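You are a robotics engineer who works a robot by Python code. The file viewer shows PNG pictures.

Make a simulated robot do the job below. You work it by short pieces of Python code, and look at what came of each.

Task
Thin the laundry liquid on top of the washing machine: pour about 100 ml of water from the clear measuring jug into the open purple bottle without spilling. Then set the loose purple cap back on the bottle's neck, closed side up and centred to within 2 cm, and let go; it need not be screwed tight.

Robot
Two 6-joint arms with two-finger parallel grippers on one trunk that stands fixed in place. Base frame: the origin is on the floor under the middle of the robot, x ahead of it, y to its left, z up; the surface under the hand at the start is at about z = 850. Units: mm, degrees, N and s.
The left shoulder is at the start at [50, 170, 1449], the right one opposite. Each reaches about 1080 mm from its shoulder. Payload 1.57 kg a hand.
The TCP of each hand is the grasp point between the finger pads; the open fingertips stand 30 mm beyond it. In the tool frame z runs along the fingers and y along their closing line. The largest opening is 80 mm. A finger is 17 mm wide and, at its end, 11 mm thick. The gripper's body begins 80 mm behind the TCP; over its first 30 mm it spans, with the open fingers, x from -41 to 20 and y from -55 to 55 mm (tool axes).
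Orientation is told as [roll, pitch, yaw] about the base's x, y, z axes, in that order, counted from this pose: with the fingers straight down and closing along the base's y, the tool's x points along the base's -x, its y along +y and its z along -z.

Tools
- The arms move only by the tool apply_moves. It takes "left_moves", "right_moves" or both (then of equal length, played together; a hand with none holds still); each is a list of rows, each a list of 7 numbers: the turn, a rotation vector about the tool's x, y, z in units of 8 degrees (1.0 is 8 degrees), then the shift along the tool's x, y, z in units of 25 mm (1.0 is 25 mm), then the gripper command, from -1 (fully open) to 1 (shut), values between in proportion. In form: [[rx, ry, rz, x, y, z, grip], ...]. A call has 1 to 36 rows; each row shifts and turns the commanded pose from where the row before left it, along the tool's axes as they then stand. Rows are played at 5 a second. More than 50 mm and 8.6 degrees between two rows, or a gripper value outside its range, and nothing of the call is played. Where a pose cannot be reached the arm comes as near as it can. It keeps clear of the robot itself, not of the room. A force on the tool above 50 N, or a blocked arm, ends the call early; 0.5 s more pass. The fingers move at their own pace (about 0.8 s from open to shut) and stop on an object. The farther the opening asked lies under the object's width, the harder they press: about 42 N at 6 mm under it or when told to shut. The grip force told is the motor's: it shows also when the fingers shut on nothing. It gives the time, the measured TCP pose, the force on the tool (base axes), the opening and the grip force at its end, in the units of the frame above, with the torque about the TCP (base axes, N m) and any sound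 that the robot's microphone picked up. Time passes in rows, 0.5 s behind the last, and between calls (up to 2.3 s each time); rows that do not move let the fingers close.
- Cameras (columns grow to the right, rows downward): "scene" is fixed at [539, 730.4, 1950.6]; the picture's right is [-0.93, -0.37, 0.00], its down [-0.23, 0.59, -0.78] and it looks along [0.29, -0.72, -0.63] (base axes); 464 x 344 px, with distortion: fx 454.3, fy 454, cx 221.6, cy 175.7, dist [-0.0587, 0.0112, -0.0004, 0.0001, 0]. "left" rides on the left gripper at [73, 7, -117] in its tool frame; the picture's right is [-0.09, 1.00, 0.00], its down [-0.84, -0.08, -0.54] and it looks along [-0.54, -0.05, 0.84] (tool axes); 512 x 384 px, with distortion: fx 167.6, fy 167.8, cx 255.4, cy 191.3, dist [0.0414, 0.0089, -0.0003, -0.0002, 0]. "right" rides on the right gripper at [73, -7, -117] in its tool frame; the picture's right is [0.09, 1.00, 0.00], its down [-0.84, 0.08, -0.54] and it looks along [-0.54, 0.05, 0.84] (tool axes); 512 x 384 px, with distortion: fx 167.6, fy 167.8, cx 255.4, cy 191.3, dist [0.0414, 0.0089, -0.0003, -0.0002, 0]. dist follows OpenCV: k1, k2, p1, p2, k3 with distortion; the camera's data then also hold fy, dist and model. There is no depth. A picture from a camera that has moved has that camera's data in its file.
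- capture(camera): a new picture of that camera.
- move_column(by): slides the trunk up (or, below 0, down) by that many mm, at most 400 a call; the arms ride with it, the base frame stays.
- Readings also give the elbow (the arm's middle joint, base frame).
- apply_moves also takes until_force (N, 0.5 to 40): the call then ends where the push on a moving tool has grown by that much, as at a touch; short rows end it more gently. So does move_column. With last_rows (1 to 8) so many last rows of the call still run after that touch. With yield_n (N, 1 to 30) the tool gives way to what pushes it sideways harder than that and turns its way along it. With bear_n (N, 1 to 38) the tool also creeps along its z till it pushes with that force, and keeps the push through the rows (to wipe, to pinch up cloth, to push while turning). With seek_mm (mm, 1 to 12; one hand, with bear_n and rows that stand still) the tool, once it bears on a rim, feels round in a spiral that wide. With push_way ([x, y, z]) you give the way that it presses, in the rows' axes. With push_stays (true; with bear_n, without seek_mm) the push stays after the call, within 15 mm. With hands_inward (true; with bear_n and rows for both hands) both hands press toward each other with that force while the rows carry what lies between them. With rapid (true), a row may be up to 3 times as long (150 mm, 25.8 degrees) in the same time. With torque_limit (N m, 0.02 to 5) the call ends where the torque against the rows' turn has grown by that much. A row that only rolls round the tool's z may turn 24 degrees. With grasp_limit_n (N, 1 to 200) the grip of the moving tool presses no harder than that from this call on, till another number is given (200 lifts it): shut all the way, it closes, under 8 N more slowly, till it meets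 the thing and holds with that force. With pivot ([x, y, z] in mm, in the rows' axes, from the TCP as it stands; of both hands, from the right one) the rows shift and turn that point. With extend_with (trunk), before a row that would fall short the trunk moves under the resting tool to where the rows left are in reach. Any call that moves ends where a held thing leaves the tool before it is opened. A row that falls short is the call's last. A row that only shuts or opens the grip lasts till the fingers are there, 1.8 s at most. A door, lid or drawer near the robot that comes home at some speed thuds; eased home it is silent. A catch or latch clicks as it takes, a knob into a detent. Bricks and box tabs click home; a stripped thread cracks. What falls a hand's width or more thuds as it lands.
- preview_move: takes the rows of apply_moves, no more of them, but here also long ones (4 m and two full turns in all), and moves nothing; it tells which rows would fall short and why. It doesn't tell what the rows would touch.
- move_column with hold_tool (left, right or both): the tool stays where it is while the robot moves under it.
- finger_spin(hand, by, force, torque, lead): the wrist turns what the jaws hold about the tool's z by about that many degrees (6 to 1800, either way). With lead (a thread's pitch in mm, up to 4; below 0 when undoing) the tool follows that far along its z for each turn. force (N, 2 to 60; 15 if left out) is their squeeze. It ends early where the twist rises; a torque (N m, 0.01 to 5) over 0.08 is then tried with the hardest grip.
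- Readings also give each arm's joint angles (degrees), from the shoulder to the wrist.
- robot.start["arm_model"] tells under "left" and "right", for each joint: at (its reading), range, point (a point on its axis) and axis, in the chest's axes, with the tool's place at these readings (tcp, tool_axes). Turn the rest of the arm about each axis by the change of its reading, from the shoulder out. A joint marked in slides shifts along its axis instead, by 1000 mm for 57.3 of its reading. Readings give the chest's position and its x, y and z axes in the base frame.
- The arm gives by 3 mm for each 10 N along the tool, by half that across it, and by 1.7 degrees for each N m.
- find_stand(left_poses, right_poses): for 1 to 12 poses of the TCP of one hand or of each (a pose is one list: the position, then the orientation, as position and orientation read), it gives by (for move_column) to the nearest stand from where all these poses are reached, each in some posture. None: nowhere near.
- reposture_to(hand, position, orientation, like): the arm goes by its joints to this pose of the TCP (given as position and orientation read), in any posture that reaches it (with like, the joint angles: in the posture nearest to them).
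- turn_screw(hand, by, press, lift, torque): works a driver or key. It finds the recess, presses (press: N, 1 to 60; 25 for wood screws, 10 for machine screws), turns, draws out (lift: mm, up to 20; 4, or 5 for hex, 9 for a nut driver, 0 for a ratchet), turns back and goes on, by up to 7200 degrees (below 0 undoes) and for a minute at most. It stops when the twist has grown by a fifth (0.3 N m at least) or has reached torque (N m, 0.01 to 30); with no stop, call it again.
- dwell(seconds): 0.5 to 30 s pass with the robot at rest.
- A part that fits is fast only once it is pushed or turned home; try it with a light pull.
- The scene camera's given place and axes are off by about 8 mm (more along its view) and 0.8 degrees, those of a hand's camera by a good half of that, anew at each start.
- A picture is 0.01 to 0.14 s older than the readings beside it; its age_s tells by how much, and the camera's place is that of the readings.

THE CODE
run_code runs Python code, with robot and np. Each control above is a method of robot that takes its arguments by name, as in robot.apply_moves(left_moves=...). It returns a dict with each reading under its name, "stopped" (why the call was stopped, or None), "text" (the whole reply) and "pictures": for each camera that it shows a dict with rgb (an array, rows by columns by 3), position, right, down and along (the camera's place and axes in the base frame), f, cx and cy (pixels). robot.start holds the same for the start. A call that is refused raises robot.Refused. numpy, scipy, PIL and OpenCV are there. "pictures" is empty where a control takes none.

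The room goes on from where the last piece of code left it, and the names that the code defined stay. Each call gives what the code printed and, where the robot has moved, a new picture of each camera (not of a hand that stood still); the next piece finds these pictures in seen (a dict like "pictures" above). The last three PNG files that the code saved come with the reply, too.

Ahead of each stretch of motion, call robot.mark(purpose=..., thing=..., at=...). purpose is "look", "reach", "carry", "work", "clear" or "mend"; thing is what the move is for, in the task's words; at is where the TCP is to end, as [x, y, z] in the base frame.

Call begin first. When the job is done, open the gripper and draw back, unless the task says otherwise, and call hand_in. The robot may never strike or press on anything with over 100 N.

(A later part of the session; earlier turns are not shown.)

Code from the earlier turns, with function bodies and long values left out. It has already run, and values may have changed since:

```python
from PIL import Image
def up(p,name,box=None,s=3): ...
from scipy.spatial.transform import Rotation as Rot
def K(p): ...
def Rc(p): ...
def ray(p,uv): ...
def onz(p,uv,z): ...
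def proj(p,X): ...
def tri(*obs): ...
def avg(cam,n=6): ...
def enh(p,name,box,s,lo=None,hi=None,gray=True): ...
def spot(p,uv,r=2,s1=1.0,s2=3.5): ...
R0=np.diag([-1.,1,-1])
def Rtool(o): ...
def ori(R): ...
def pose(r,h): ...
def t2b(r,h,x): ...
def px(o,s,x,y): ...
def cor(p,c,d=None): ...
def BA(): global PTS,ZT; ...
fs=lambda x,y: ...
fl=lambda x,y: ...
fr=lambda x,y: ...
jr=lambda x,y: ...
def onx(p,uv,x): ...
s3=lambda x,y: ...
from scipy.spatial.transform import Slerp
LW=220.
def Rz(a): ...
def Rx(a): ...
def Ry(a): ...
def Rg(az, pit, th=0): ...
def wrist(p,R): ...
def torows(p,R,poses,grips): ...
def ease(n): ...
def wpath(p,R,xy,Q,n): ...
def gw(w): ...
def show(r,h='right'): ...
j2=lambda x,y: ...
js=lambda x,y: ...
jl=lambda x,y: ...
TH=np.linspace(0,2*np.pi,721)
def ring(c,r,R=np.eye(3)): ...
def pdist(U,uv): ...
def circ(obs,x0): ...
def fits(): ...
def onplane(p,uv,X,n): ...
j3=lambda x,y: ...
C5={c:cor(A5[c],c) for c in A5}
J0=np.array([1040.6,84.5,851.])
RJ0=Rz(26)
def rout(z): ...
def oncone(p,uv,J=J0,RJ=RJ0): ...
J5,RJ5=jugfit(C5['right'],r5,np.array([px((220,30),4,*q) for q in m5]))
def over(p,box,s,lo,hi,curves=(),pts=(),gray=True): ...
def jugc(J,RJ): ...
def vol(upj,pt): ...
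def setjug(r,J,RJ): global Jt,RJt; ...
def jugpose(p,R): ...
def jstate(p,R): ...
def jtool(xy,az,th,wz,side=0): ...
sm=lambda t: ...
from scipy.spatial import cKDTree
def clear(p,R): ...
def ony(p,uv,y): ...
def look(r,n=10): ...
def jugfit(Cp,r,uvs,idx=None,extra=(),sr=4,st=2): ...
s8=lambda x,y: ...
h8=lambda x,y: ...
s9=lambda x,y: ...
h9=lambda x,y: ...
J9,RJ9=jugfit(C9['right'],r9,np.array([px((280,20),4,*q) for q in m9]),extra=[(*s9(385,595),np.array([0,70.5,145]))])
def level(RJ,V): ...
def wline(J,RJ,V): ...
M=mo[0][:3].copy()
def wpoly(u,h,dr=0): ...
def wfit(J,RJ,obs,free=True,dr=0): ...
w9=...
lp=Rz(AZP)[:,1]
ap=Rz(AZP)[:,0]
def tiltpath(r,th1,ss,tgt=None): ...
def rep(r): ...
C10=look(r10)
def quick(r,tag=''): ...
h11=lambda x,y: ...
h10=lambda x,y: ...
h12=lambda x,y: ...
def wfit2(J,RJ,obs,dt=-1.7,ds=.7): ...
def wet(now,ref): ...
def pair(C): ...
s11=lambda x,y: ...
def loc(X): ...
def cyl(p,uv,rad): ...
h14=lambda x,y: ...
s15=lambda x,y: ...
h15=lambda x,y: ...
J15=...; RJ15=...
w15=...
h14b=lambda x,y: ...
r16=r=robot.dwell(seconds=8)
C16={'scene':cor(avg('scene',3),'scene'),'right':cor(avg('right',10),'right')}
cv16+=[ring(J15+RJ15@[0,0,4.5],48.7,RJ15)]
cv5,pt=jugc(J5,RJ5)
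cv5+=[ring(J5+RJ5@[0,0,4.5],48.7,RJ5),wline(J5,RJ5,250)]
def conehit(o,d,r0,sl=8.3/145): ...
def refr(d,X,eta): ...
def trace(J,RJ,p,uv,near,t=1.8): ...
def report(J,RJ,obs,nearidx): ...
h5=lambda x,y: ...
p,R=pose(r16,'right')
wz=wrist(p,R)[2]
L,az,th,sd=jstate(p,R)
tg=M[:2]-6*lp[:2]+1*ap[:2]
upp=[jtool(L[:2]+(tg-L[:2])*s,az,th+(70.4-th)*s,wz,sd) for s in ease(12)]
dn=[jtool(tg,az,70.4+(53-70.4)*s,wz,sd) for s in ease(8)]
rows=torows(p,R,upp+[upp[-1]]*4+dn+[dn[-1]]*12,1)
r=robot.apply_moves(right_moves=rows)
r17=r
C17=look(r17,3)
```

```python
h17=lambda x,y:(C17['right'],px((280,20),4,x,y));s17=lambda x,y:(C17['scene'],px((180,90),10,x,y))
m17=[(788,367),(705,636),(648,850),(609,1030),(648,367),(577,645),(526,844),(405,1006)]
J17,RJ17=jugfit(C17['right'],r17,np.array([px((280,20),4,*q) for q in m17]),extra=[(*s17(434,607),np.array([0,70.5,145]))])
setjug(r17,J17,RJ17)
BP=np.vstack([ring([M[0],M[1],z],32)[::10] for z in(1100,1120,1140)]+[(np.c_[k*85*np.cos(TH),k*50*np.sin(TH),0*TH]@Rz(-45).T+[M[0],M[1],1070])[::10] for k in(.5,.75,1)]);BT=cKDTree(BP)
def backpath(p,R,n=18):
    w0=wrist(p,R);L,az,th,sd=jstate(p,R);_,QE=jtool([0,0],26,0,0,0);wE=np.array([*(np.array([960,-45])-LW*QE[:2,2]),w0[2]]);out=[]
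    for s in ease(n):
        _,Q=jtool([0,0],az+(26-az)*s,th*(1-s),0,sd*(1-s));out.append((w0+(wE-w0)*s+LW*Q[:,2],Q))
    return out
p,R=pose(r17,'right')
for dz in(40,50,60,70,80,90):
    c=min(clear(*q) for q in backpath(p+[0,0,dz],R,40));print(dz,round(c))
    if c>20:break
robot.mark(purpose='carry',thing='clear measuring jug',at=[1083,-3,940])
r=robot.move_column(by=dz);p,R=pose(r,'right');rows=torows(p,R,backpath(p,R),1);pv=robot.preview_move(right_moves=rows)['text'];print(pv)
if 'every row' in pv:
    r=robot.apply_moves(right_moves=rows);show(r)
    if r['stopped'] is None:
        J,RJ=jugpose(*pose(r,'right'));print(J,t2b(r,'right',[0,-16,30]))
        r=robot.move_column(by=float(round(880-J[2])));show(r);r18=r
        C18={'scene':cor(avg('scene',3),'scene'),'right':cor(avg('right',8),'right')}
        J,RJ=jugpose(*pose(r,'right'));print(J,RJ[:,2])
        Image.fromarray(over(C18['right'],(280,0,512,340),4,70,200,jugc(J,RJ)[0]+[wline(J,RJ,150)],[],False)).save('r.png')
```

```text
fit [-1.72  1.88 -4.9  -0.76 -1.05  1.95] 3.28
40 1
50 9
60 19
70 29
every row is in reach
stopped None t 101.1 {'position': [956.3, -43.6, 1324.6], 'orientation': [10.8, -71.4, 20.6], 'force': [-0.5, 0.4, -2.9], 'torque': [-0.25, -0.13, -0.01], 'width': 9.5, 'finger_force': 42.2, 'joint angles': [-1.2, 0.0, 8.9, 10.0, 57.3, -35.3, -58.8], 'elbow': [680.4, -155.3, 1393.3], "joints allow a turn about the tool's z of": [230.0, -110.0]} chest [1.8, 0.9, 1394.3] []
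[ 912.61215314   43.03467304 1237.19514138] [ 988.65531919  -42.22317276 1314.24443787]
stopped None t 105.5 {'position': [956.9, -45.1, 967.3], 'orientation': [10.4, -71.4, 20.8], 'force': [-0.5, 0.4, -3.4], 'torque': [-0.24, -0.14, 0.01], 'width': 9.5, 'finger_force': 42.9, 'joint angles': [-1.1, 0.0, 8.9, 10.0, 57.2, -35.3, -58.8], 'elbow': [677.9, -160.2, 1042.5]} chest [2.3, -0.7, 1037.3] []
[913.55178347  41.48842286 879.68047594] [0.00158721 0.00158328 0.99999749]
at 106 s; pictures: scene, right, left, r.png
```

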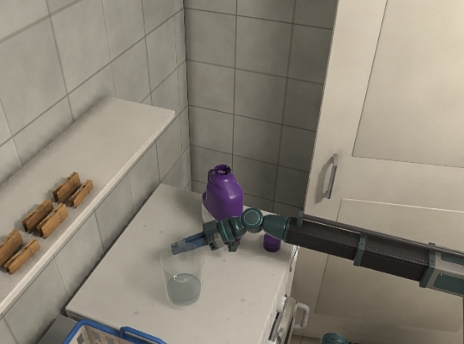

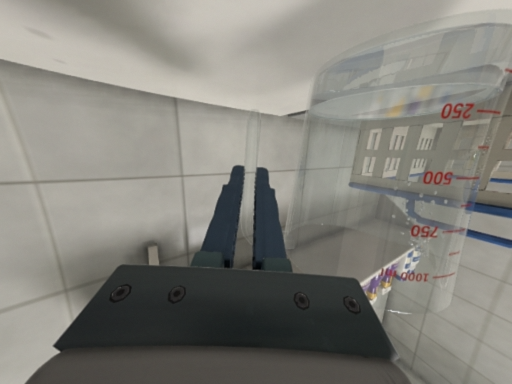

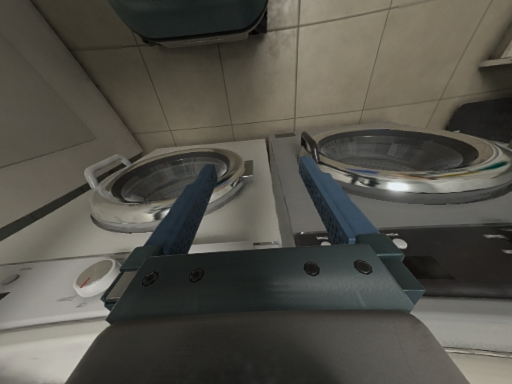

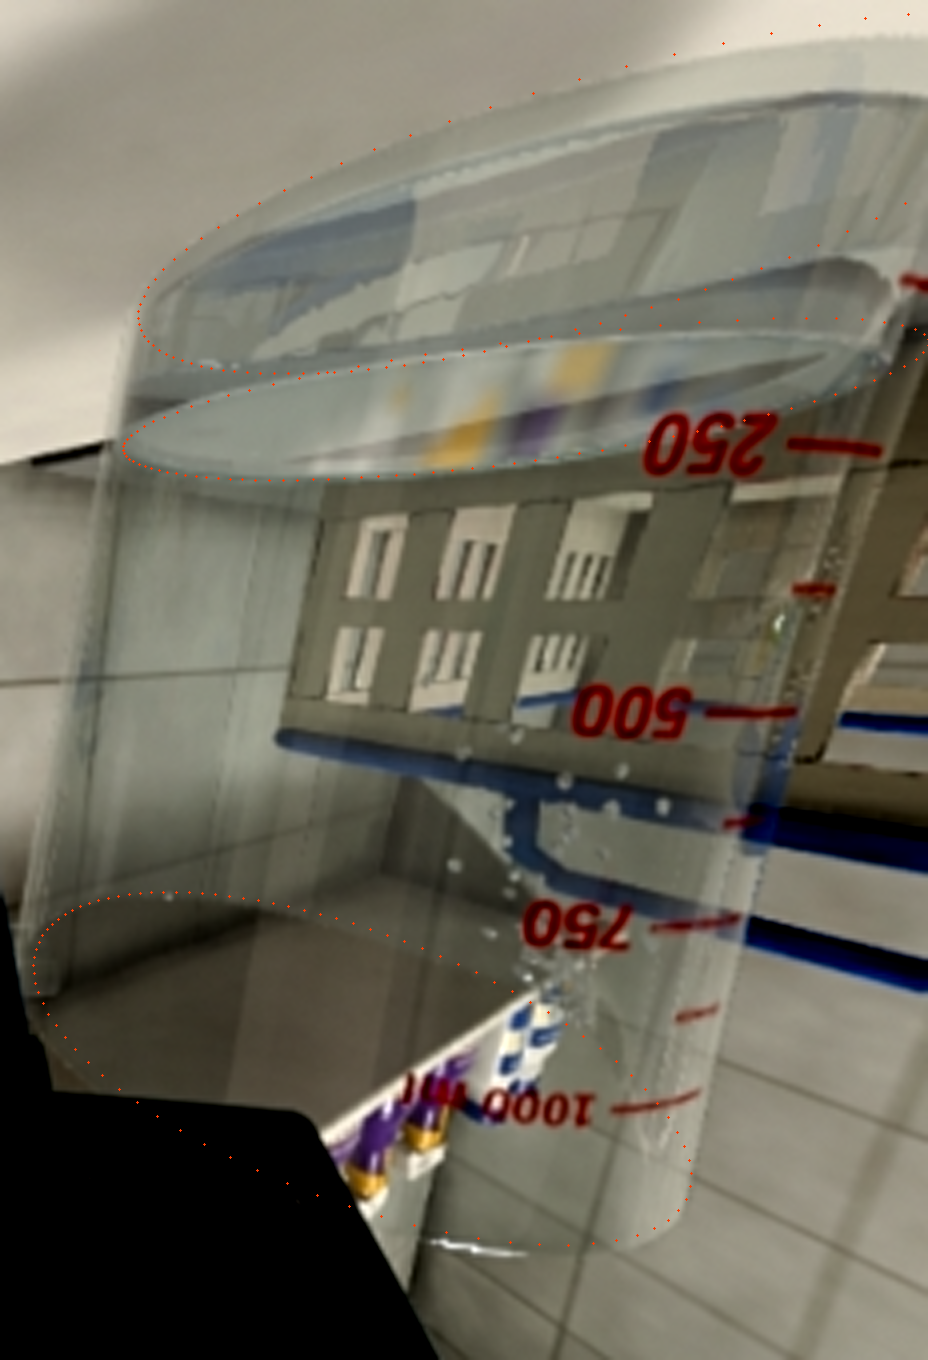

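```python
h18=lambda x,y:(C18['right'],px((280,0),4,x,y))
report(J,RJ,[h18(*q) for q in[(160,470),(280,481),(420,473),(560,455),(790,410),(200,403),(350,370),(500,346),(640,333),(780,335)]],{5,6,7,8,9})
p,R=pose(r18,'right');_,Q=jtool([0,0],26,0,0,0)
pr=wpath(p,R,(J0-Q@Jt)[:2],Q,7);rows=torows(p,R,pr,1);pv=robot.preview_move(right_moves=rows)['text'];print(pv)
r=robot.apply_moves(right_moves=rows);show(r);print(jugpose(*pose(r,'right'))[0])
r=robot.move_column(by=-33,until_force=2.5);print(r['text']);r19=r;print(jugpose(*pose(r,'right'))[0])
```

```text
[([41.0, -28.0, 24.0], 153), ([49.0, 9.0, 24.0], 153), ([35.0, 35.0, 24.0], 150), ([15.0, 47.0, 24.0], 145), ([-20.0, 45.0, 25.0], 153), ([-14.0, -48.0, 24.0], 153), ([-33.0, -37.0, 24.0], 153), ([-42.0, -26.0, 24.0], 153), ([-47.0, -15.0, 25.0], 153), ([-50.0, -3.0, 26.0], 161)]
free plane 152.94 0.5 [ 0.2  0.4 -0.1 -0.5 -0.1 -0.3 -0.2 -0.3 -0.1  1. ]
every row is in reach
stopped None t 107.5 {'position': [1083.8, -1.7, 968.8], 'orientation': [10.7, -71.4, 20.6], 'force': [0.5, -0.9, -2.6], 'torque': [-0.24, -0.1, 0.03], 'width': 9.5, 'finger_force': 42.7, 'joint angles': [-3.8, 0.0, 12.6, 13.6, 55.2, -33.1, -56.3], 'elbow': [803.2, -120.1, 1039.1], "joints allow a turn about the tool's z of": [230.0, -110.0]} chest [2.6, -0.7, 1037.3] []
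[1040.27260839   84.96124723  881.34144837]
clock: 110.1
left_position: [488.8, 171.3, 787.3]
left_orientation: [-0.1, 0.1, 0.1]
left_force: [-1.0, -0.9, -0.4]
left_torque: [-0.01, -0.01, -0.01]
left_width: 80.3
left_finger_force: 0.1
left_joint angles: [0.0, 0.0, 0.1, 2.0, 0.0, -90.0, 0.0]
left_elbow: [387.7, 168.3, 1009.7]
right_position: [1085.9, -3.3, 938.7]
right_orientation: [10.8, -71.5, 20.7]
right_force: [-0.5, -0.6, -1.5]
right_torque: [-0.19, -0.07, 0.02]
right_width: 9.5
right_finger_force: 41.8
right_joint angles: [-3.8, 0.0, 12.6, 13.6, 55.4, -33.0, -56.4]
right_elbow: [806.1, -118.3, 1008.9]
trunk travel left (down, up): [-515.0, 455.0]
chest position: [2.7, 0.3, 1008.7]
chest axes: [[1.0, 0.0, -0.0018], [0.0, 1.0, -0.0001], [0.0018, 0.0001, 1.0]]
stopped: the force on the tool changed by as much as was asked; the commanded pose is now the measured one
[1042.20373072   83.31221971  851.27710086]
at 110 s; pictures: scene, right, left
```

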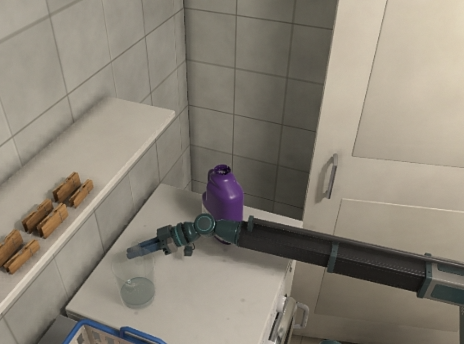

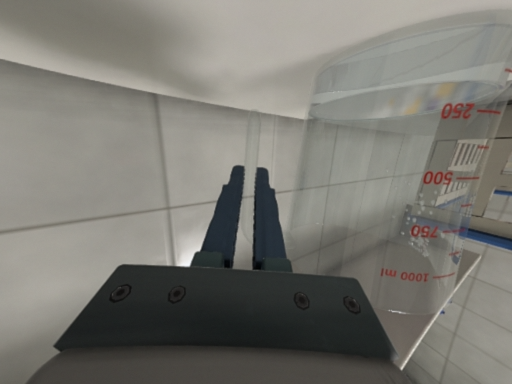

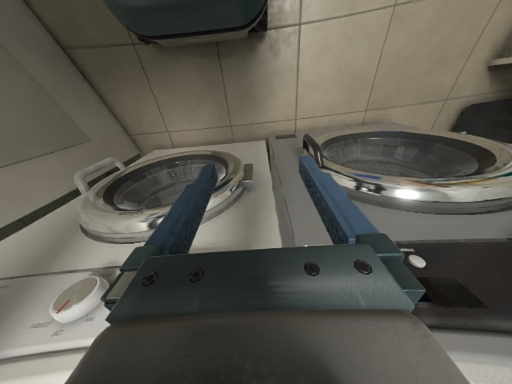

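```python
p,R=pose(r19,'right');d=R[:,2].copy();d[2]=0;d/=np.linalg.norm(d)
robot.mark(purpose='clear',thing='clear measuring jug',at=(p-90*d).round(0).tolist())
rows=[[0,0,0,0,0,0,gw(28)]]*2+torows(p,R,wpath(p,R,(p-90*d)[:2],R,6),gw(28))
r=robot.apply_moves(right_moves=rows);show(r)
CAP=np.array([740.,-248.3,889])
robot.mark(purpose='reach',thing='purple cap',at=[740,-248,895])
r=robot.move_column(by=152);r20=r
p,R=pose(r,'right');w0=wrist(p,R);w1=np.array([*CAP[:2],w0[2]]);wm=np.array([735,-135,w0[2]]);sl=Slerp([0,1],Rot.from_matrix([R,R0]))
n=15;pr=[]
for i in range(1,n+1):
    s=sm(i/n);Q=sl(sm(i/n/.93)).as_matrix();pr.append(((1-s)**2*w0+2*s*(1-s)*wm+s*s*w1+LW*Q[:,2],Q))
HP=np.array([[x,y,z] for x in(-9,9) for y in(-56,56) for z in range(-80,31,10)]+[[x,y,z] for x in(-41,20) for y in(-60,0,60) for z in(-80,-110)]+[[90,-7,-117]]+[[48*np.cos(t),48*np.sin(t),z] for t in TH[::60] for z in(-130,-170,-220)],float)
def hclear(p,R):
    X=p+HP@R.T;A_=np.array([882,-230.]);B_=np.array([952,-292.])-A_;t=np.clip((X[:,:2]-A_)@B_/(B_@B_),0,1)
    return np.hypot(np.maximum(np.linalg.norm(X[:,:2]-A_-t[:,None]*B_,axis=1)-44,0),np.maximum(X[:,2]-1090,0)).min()
cl=[round(hclear(*q)) for q in pr];print(cl,pr[-1][0])
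rows=torows(p,R,pr,-1);pv=robot.preview_move(right_moves=rows)['text'];print(pv,np.linalg.norm(np.array(rows)[:,:3],axis=1).max()*8)
if min(cl)>20 and 'every row' in pv:
    r=robot.apply_moves(right_moves=rows);show(r);r21=r
    C21={'scene':cor(avg('scene',3),'scene'),'right':cor(avg('right',8),'right')}
    Image.fromarray(over(C21['right'],(150,70,370,270),5,0,220,[ring(CAP,27.3),ring(CAP-[0,0,38],27.3)],[],False)).save('r.png')
```

```text
stopped None t 113.1 {'position': [1009.3, -49.3, 939.9], 'orientation': [10.9, -71.7, 20.4], 'force': [0.5, -0.4, -0.2], 'torque': [0.02, -0.03, 0.01], 'width': 27.7, 'finger_force': 0.1, 'joint angles': [-0.7, 0.0, 10.4, 11.4, 58.0, -35.5, -59.5], 'elbow': [729.7, -162.5, 1012.4], "joints allow a turn about the tool's z of": [230.0, -110.0]} chest [2.4, 0.2, 1008.7] []
[30, 29, 28, 20, 11, 11, 0, 0, 0, 18, 40, 45, 49, 51, 52] [ 740.         -248.3         940.10507201]
every row is in reach 8.167006579939267
at 115 s; pictures: scene, right, left
```

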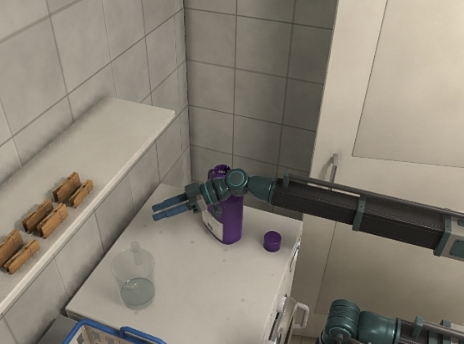

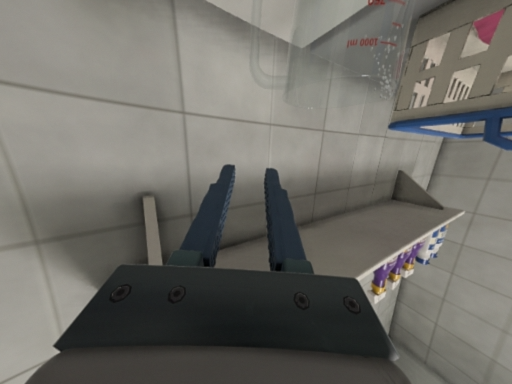

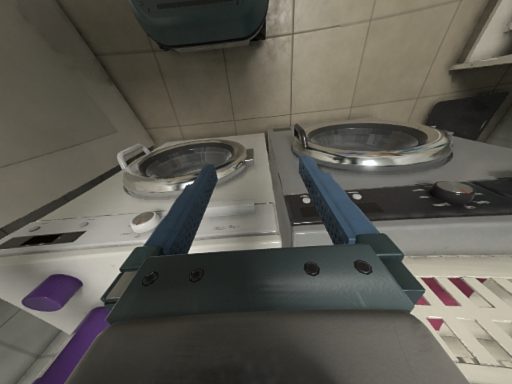

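```python
p,R=pose(r20,'right');best=[]
def cappath(yaw,mx,my,n=16):
    wm=np.array([mx,my,w0[2]]);sl=Slerp([0,1],Rot.from_matrix([R,Rz(yaw)@R0]));out=[]
    for i in range(1,n+1):
        s=sm(i/n);Q=sl(sm(i/n/.86)).as_matrix();out.append(((1-s)**2*w0+2*s*(1-s)*wm+s*s*w1+LW*Q[:,2],Q))
    return out
for yaw in(0,10,20):
    for mx,my in((720,-130),(700,-130),(720,-100),(700,-100),(680,-120)):
        print(yaw,mx,my,round(min(hclear(*q) for q in cappath(yaw,mx,my,32)[3:])),end=' | ')
pr=cappath(10,700,-110);cl=[round(hclear(*q)) for q in pr];print(cl)
rows=torows(p,R,pr,np.interp(np.arange(16),[0,8,13,15],[gw(28),gw(28),-1,-1]));pv=robot.preview_move(right_moves=rows)['text'];print(pv,np.linalg.norm(np.array(rows)[:,:3],axis=1).max()*8)
if min(cl)>20 and 'every row' in pv:
    r=robot.apply_moves(right_moves=rows);show(r);r21=r
    C21={'scene':cor(avg('scene',3),'scene'),'right':cor(avg('right',8),'right')}
    Image.fromarray(over(C21['right'],(150,70,370,270),5,0,220,[ring(CAP,27.3),ring(CAP-[0,0,38],27.3)],[],False)).save('r.png')
```

```text
0 720 -130 0 | 0 700 -130 3 | 0 720 -100 8 | 0 700 -100 15 | 0 680 -120 12 | 10 720 -130 1 | 10 700 -130 8 | 10 720 -100 12 | 10 700 -100 19 | 10 680 -120 18 | 20 720 -130 6 | 20 700 -130 13 | 20 720 -100 16 | 20 700 -100 23 | 20 680 -120 23 | [31, 31, 31, 27, 23, 28, 20, 16, 17, 26, 39, 52, 57, 54, 52, 51]
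every row is in reach 8.000860189019015
at 115 s; pictures: scene
```

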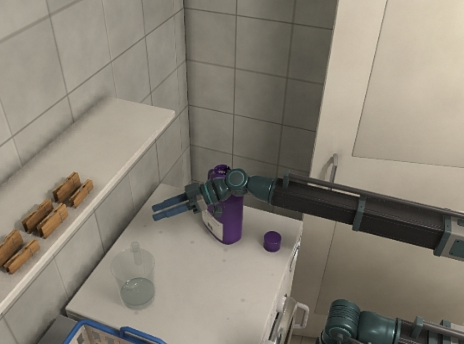

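```python
pr=cappath(20,680,-100);cl=[round(hclear(*q)) for q in pr];print(cl)
rows=torows(p,R,pr,np.interp(np.arange(16),[0,8,13,15],[gw(28),gw(28),-1,-1]));pv=robot.preview_move(right_moves=rows)['text'];print(pv)
if min(cl)>20 and 'every row' in pv:
    r=robot.apply_moves(right_moves=rows);show(r);r21=r
    C21={'scene':cor(avg('scene',3),'scene'),'right':cor(avg('right',8),'right')}
    Image.fromarray(over(C21['right'],(150,70,370,270),5,0,220,[ring(CAP,27.3),ring(CAP-[0,0,38],27.3)],[],False)).save('r.png')
```

```text
[31, 31, 34, 31, 31, 37, 35, 33, 30, 33, 39, 47, 53, 56, 54, 53]
every row is in reach
stopped None t 119.0 {'position': [740.8, -247.7, 939.3], 'orientation': [0.1, -0.3, 19.8], 'force': [0.2, 0.1, -0.1], 'torque': [-0.03, 0.0, -0.01], 'width': 79.9, 'finger_force': 0.0, 'joint angles': [6.5, 0.0, 7.9, 8.8, 0.2, -89.6, -26.3], 'elbow': [640.2, -235.8, 1162.1], "joints allow a turn about the tool's z of": [190.0, -140.0]} chest [1.3, -0.7, 1160.9] []
at 119 s; pictures: scene, right, r.png
```

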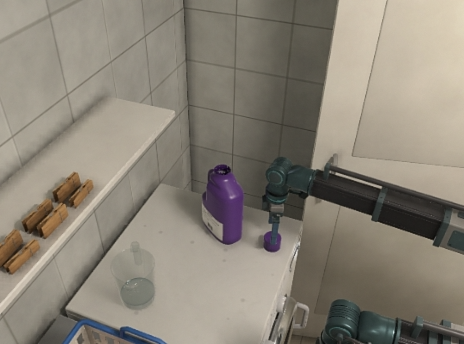

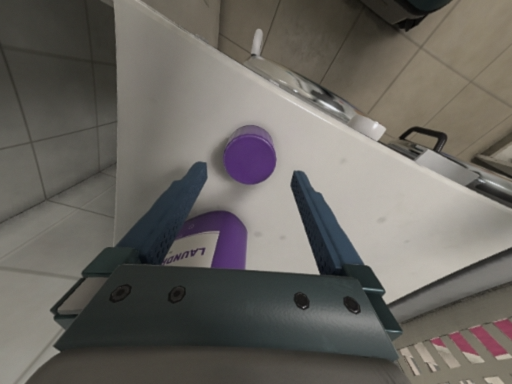

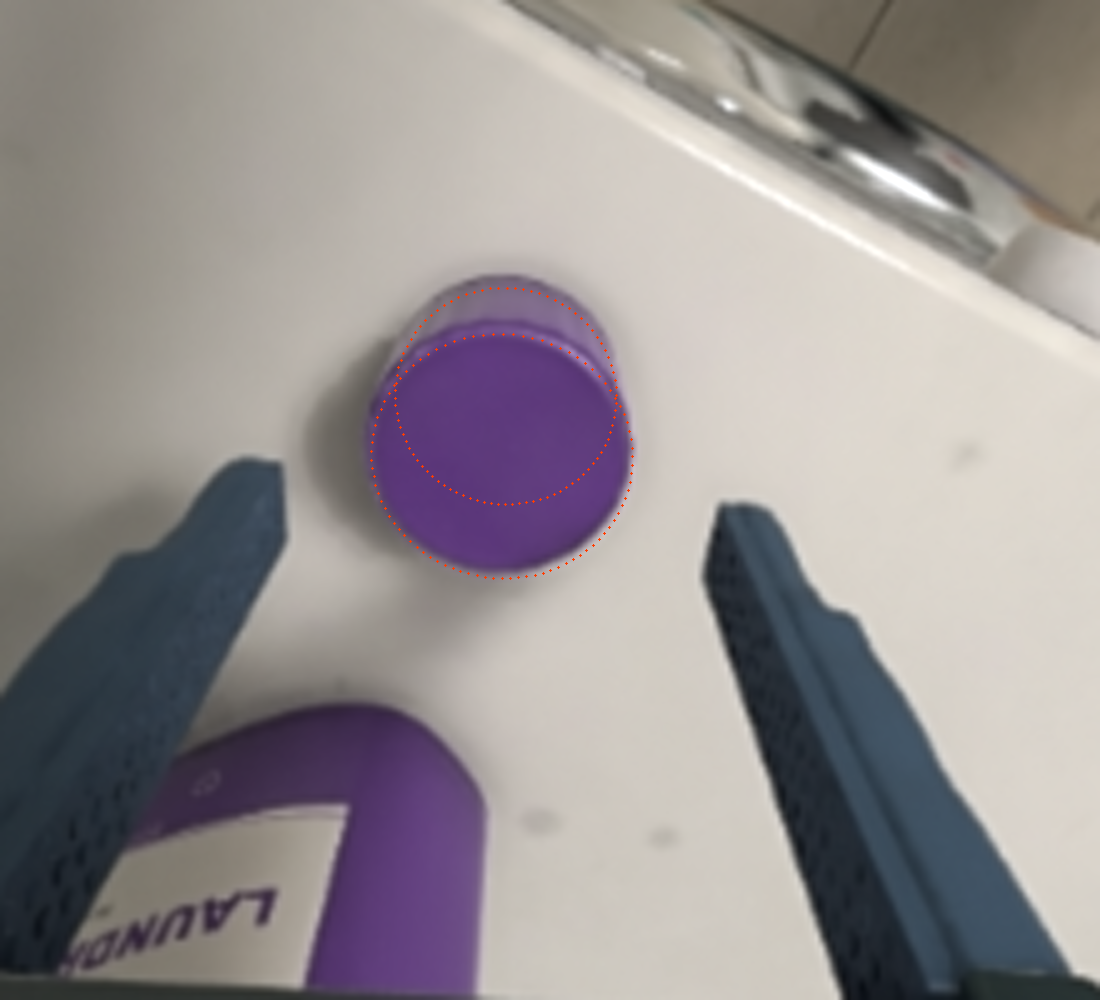

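```python
r=robot.move_column(by=-46);p,R=pose(r,'right')
cxy=CAP[:2]-2.2*Rz(20)[:2,0]
r=robot.apply_moves(right_moves=torows(p,R,wpath(p,R,cxy,Rz(20)@R0,1),gw(68))+[[0,0,0,0,0,0,1]]*2,grasp_limit_n=18);show(r);r22=r
if 48<r['right_width']<60:
    pC,RC=pose(r,'right');CG=cor(avg('right',4),'right')
    robot.mark(purpose='carry',thing='purple cap',at=[917,-261,1145])
    r=robot.move_column(by=312);p,R=pose(r,'right')
    rows=torows(p,R,wpath(p,R,M[:2],RC,8),1);pv=robot.preview_move(right_moves=rows)['text'];print(pv)
    if 'every row' in pv:
        r=robot.apply_moves(right_moves=rows);show(r);r23=r
        C23={'scene':cor(avg('scene',3),'scene'),'right':cor(avg('right',8),'right')}
        p,R=pose(r,'right');cb=p-[0,0,pC[2]-851];print('cap bottom',cb)
        Image.fromarray(over(C23['right'],(170,100,340,260),6,0,200,[ring(M,26),ring(cb,27.8)],[],False)).save('r.png')
        Image.fromarray(over(C23['scene'],(180,100,270,200),10,0,200,[ring(M,26),ring(cb,27.8)],[],False)).save('s.png')
```

```text
stopped None t 122.5 {'position': [739.3, -249.8, 894.4], 'orientation': [-0.1, 0.0, 20.2], 'force': [0.1, 0.1, 0.1], 'mean force': [0.35, -0.25, 0.05], 'torque': [0.01, 0.0, 0.01], 'width': 57.1, 'finger_force': 15.9, 'joint angles': [6.5, 0.0, 7.9, 8.8, -0.1, -89.9, -26.7], 'elbow': [639.7, -238.6, 1114.1], "joints allow a turn about the tool's z of": [190.0, -140.0]} chest [2.2, 0.5, 1114.3] []
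every row is in reach
stopped None t 128.6 {'position': [915.7, -260.6, 1205.3], 'orientation': [-0.1, 0.0, 20.2], 'force': [0.3, 0.3, -0.8], 'torque': [-0.01, 0.06, -0.02], 'width': 57.1, 'finger_force': 15.8, 'joint angles': [5.9, 0.0, 13.2, 13.6, -0.1, -89.9, -26.1], 'elbow': [813.3, -249.4, 1427.1], "joints allow a turn about the tool's z of": [190.0, -140.0]} chest [2.1, 0.9, 1427.4] []
cap bottom [ 915.7 -260.6 1161.9]
at 129 s; pictures: scene, right, left, r.png, s.png
```

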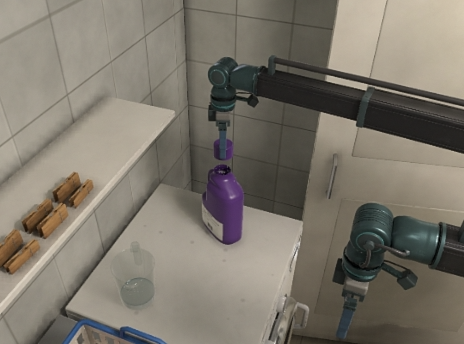

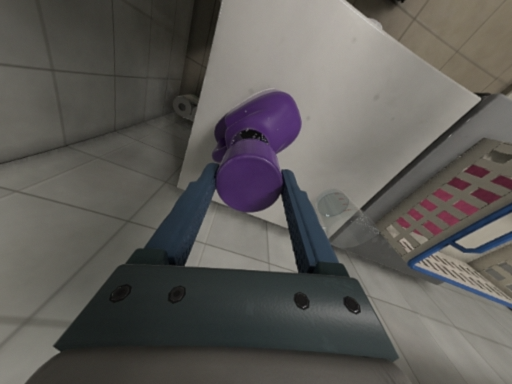

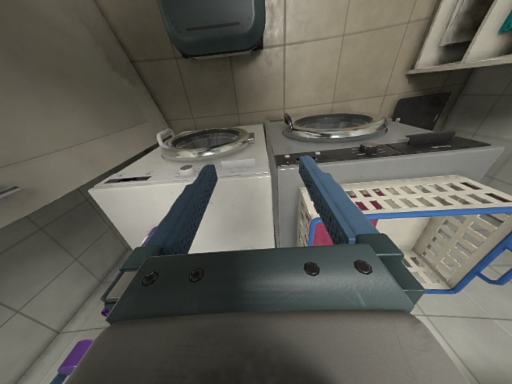

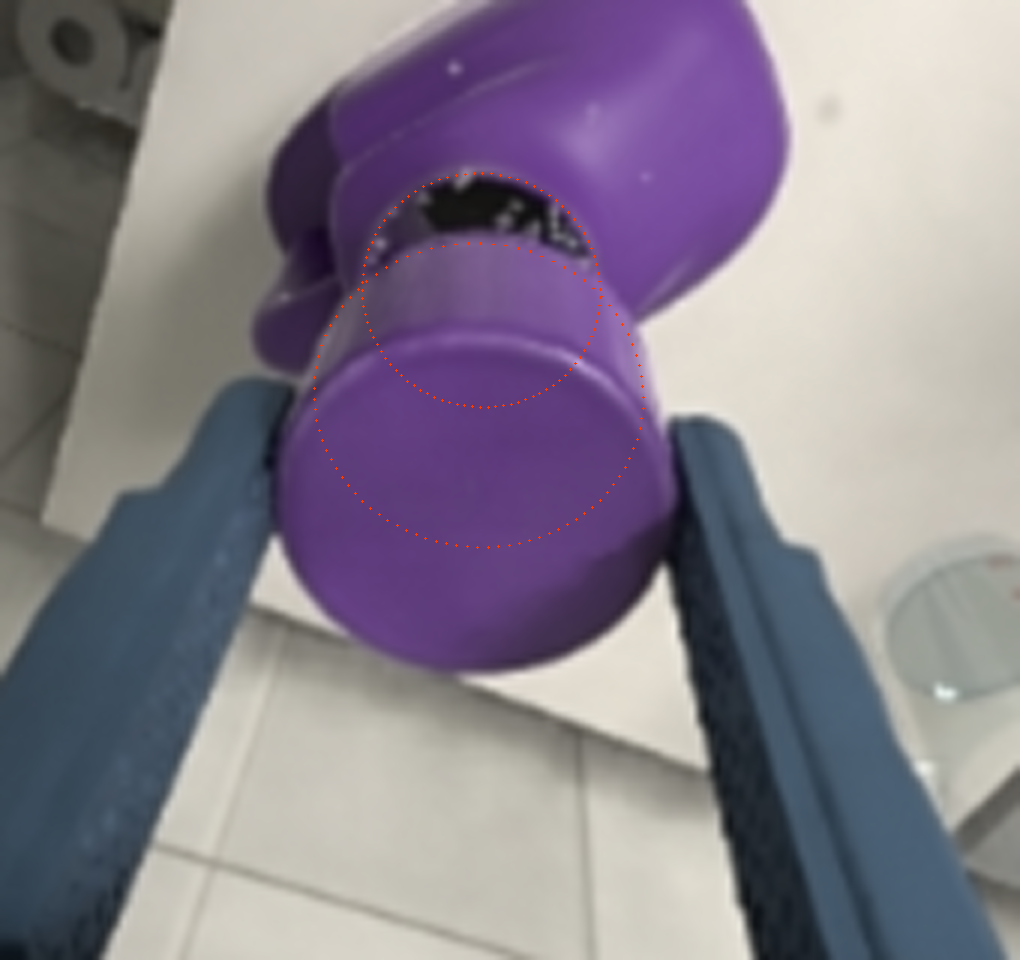

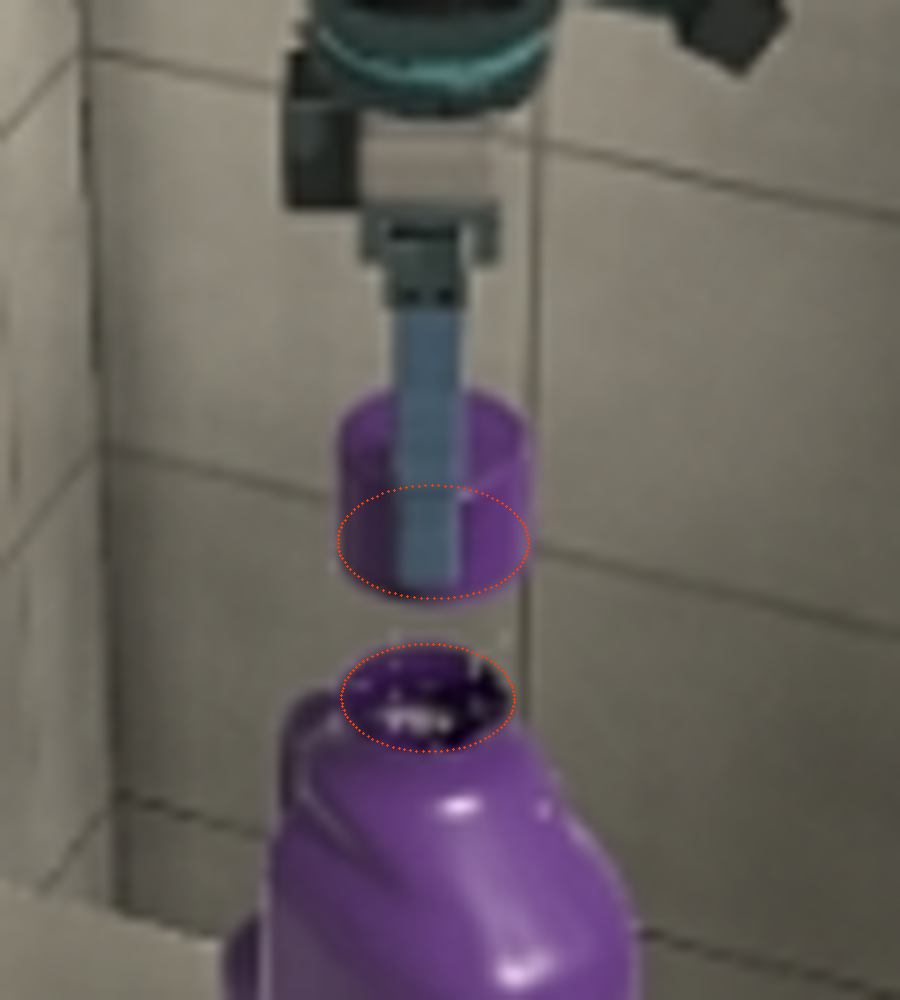

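```python
p,R=pose(r23,'right')
r=robot.apply_moves(right_moves=torows(p,R,wpath(p,R,M[:2]+1.3*Rz(20)[:2,0],R,1),1));show(r)
r=robot.move_column(by=-72,until_force=3);print(r['text']);r24=r
C24={'scene':cor(avg('scene',3),'scene'),'right':cor(avg('right',8),'right')}
p,R=pose(r,'right');cb=p-[0,0,pC[2]-851];print('cap bottom',cb)
Image.fromarray(over(C24['right'],(170,80,340,240),6,0,200,[ring(M,26),ring(cb,27.8)],[],False)).save('r.png')
Image.fromarray(over(C24['scene'],(180,110,270,210),10,0,200,[ring(M,26)],[],False)).save('s.png')
```

```text
stopped None t 129.1 {'position': [918.1, -259.9, 1204.9], 'orientation': [-0.1, 0.0, 20.2], 'force': [-0.2, -0.4, 0.3], 'torque': [0.0, 0.03, 0.0], 'width': 57.1, 'finger_force': 15.4, 'joint angles': [5.9, 0.0, 13.3, 13.6, -0.1, -89.9, -26.2], 'elbow': [817.2, -251.0, 1425.3], "joints allow a turn about the tool's z of": [190.0, -140.0]} chest [2.1, 0.9, 1427.4] []
clock: 133.4
left_position: [490.2, 169.5, 1142.8]
left_orientation: [-0.1, 0.1, 0.1]
left_force: [-0.6, 0.4, 0.2]
left_torque: [-0.02, -0.06, 0.04]
left_width: 80.3
left_finger_force: 0.1
left_joint angles: [0.0, 0.0, 0.1, 2.0, 0.0, -90.1, 0.0]
left_elbow: [386.2, 169.2, 1365.8]
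right_position: [917.4, -261.6, 1143.8]
right_orientation: [-0.2, -0.1, 20.2]
right_force: [0.4, -2.1, 0.9]
right_torque: [-0.01, -0.05, -0.03]
right_width: 57.1
right_finger_force: 15.8
right_joint angles: [6.0, 0.0, 13.4, 13.6, -0.1, -89.8, -26.2]
right_elbow: [814.9, -251.2, 1364.3]
trunk travel left (down, up): [-871.0, 99.0]
chest position: [1.6, -0.3, 1364.9]
chest axes: [[1.0, 0.0, -0.0015], [0.0, 1.0, 0.0003], [0.0015, -0.0003, 1.0]]
stopped: the force on the tool changed by as much as was asked; the commanded pose is now the measured one
cap bottom [ 917.4 -261.6 1100.4]
at 134 s; pictures: scene, right, left, r.png, s.png
```

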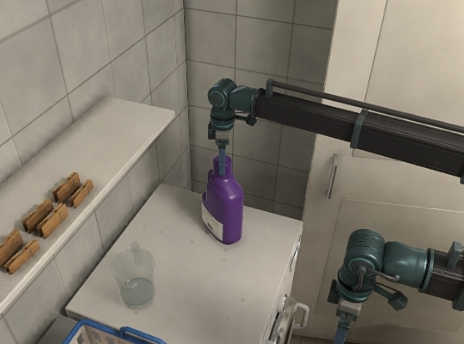

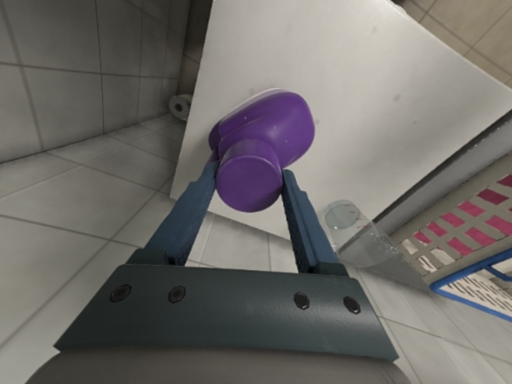

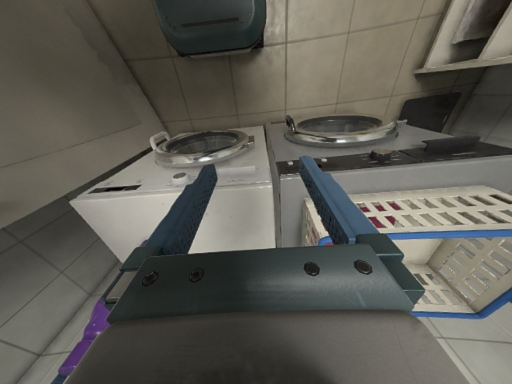

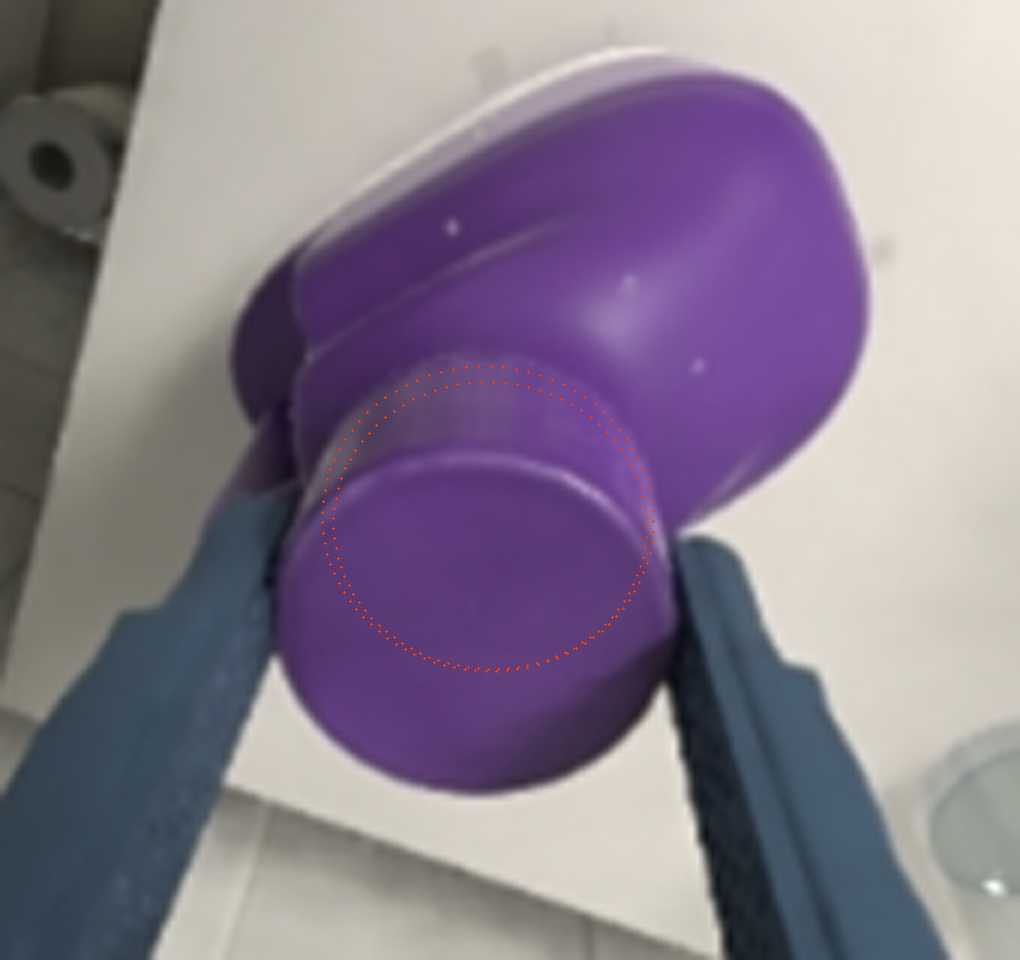

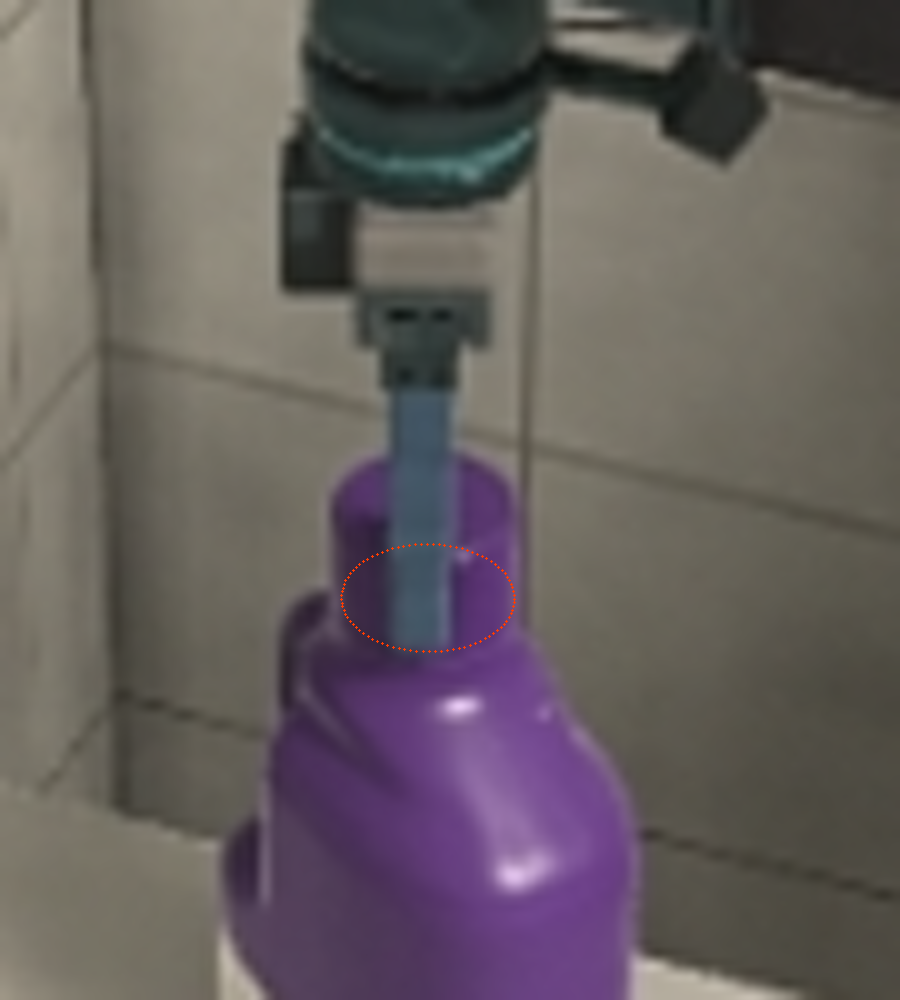

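```python
robot.mark(purpose='clear',thing='purple cap',at=[800,-245,1224])
r=robot.apply_moves(right_moves=[[0,0,0,0,0,0,-1]]*2);show(r)
r=robot.move_column(by=80);p,R=pose(r,'right')
r=robot.apply_moves(right_moves=torows(p,R,wpath(p,R,[800,-245],R,6),-1));show(r);r25=r
C25={'scene':cor(avg('scene',3),'scene'),'right':cor(avg('right',8),'right')}
top=M+[0,0,35.5]
Image.fromarray(over(C25['right'],(130,90,400,290),4,0,220,[ring(top,28)],[],False)).save('r.png')
Image.fromarray(over(C25['scene'],(90,130,310,330),5,0,220,[ring(top,28)]+jugc(J0,RJ0)[0],[],False)).save('s.png')
```

```text
stopped None t 134.9 {'position': [916.8, -260.6, 1143.1], 'orientation': [-0.1, 0.0, 20.2], 'force': [0.1, -0.1, 0.1], 'mean force': [0.86, -1.0, 0.45], 'torque': [0.02, 0.0, -0.01], 'width': 80.0, 'finger_force': 0.2, 'joint angles': [5.9, 0.0, 13.3, 13.6, -0.1, -89.9, -26.1], 'elbow': [815.9, -249.2, 1367.2], "joints allow a turn about the tool's z of": [190.0, -140.0]} chest [1.7, -0.1, 1365.0] []
stopped None t 138.2 {'position': [800.6, -244.4, 1223.9], 'orientation': [-0.1, 0.0, 20.2], 'force': [1.0, 0.0, 0.0], 'torque': [0.02, -0.01, 0.02], 'width': 80.0, 'finger_force': 0.1, 'joint angles': [5.7, 0.0, 10.0, 10.2, -0.1, -89.8, -25.9], 'elbow': [700.9, -236.5, 1445.6], "joints allow a turn about the tool's z of": [190.0, -140.0]} chest [1.7, 0.9, 1444.9] []
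at 138 s; pictures: scene, right, left, r.png, s.png
```

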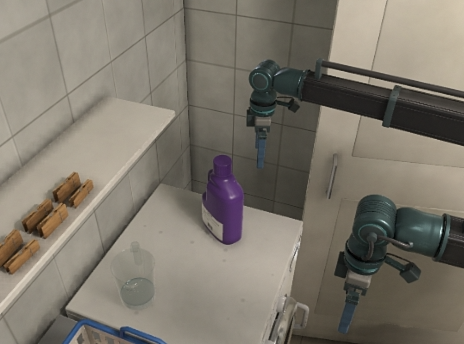

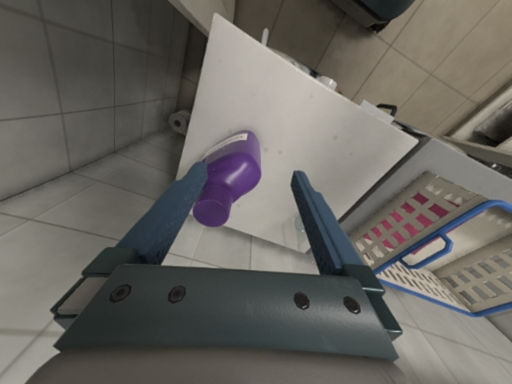

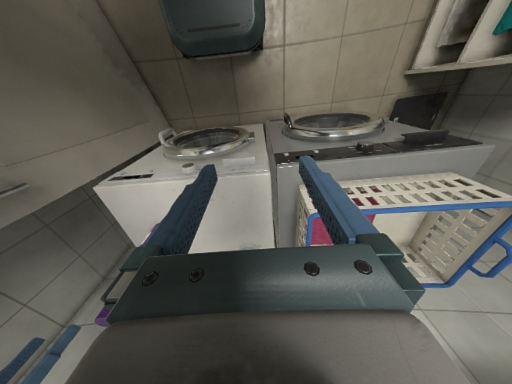

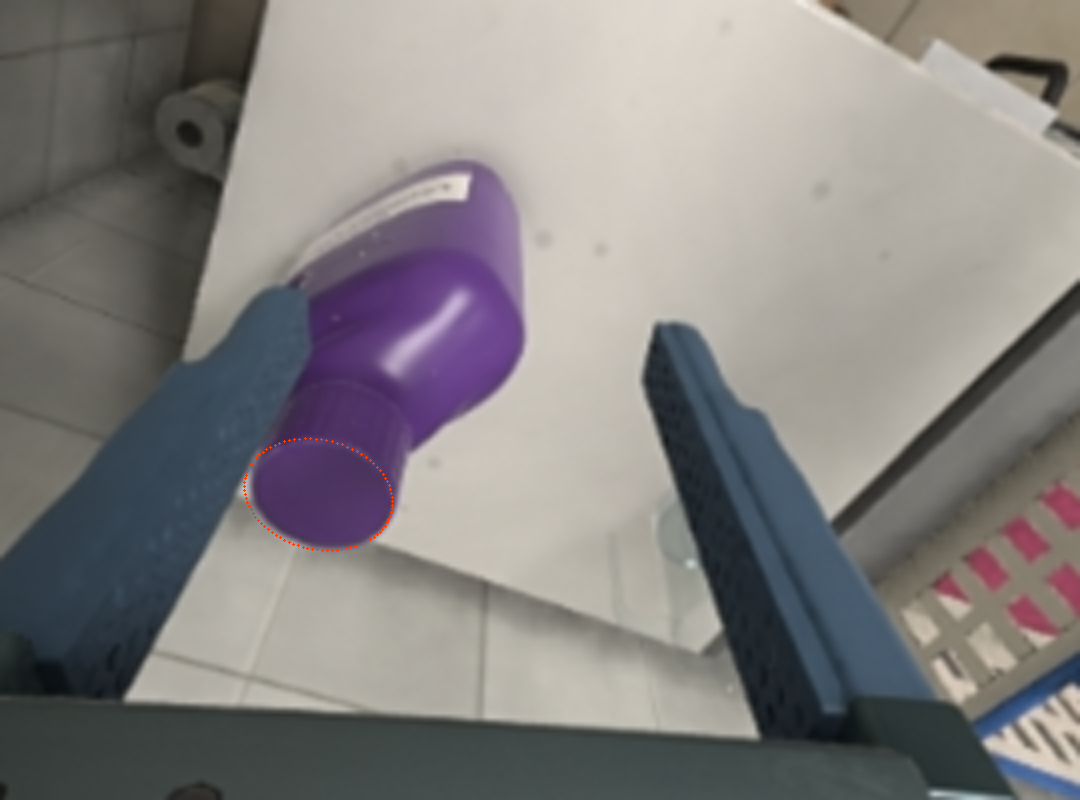

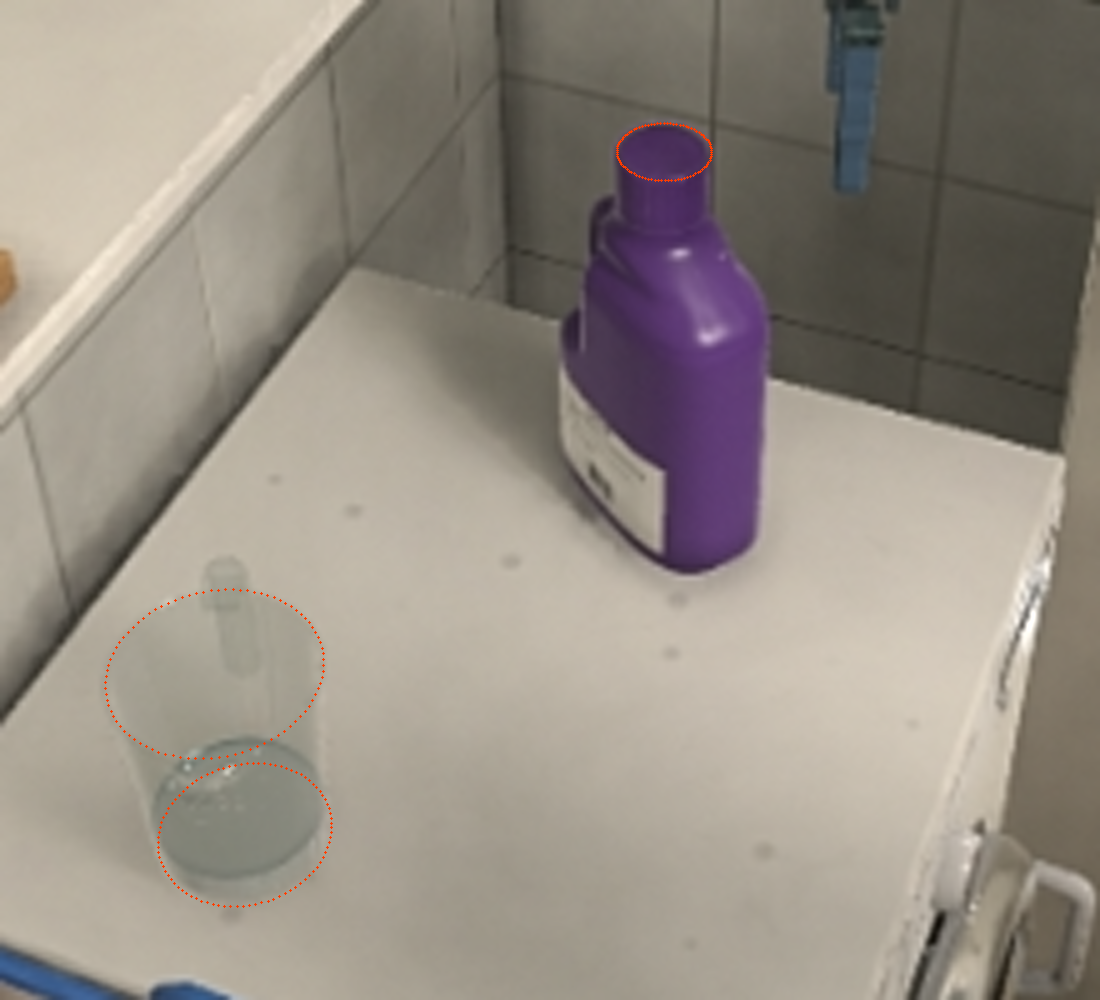

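Request:
hand_in()

```text
Handed in.
```

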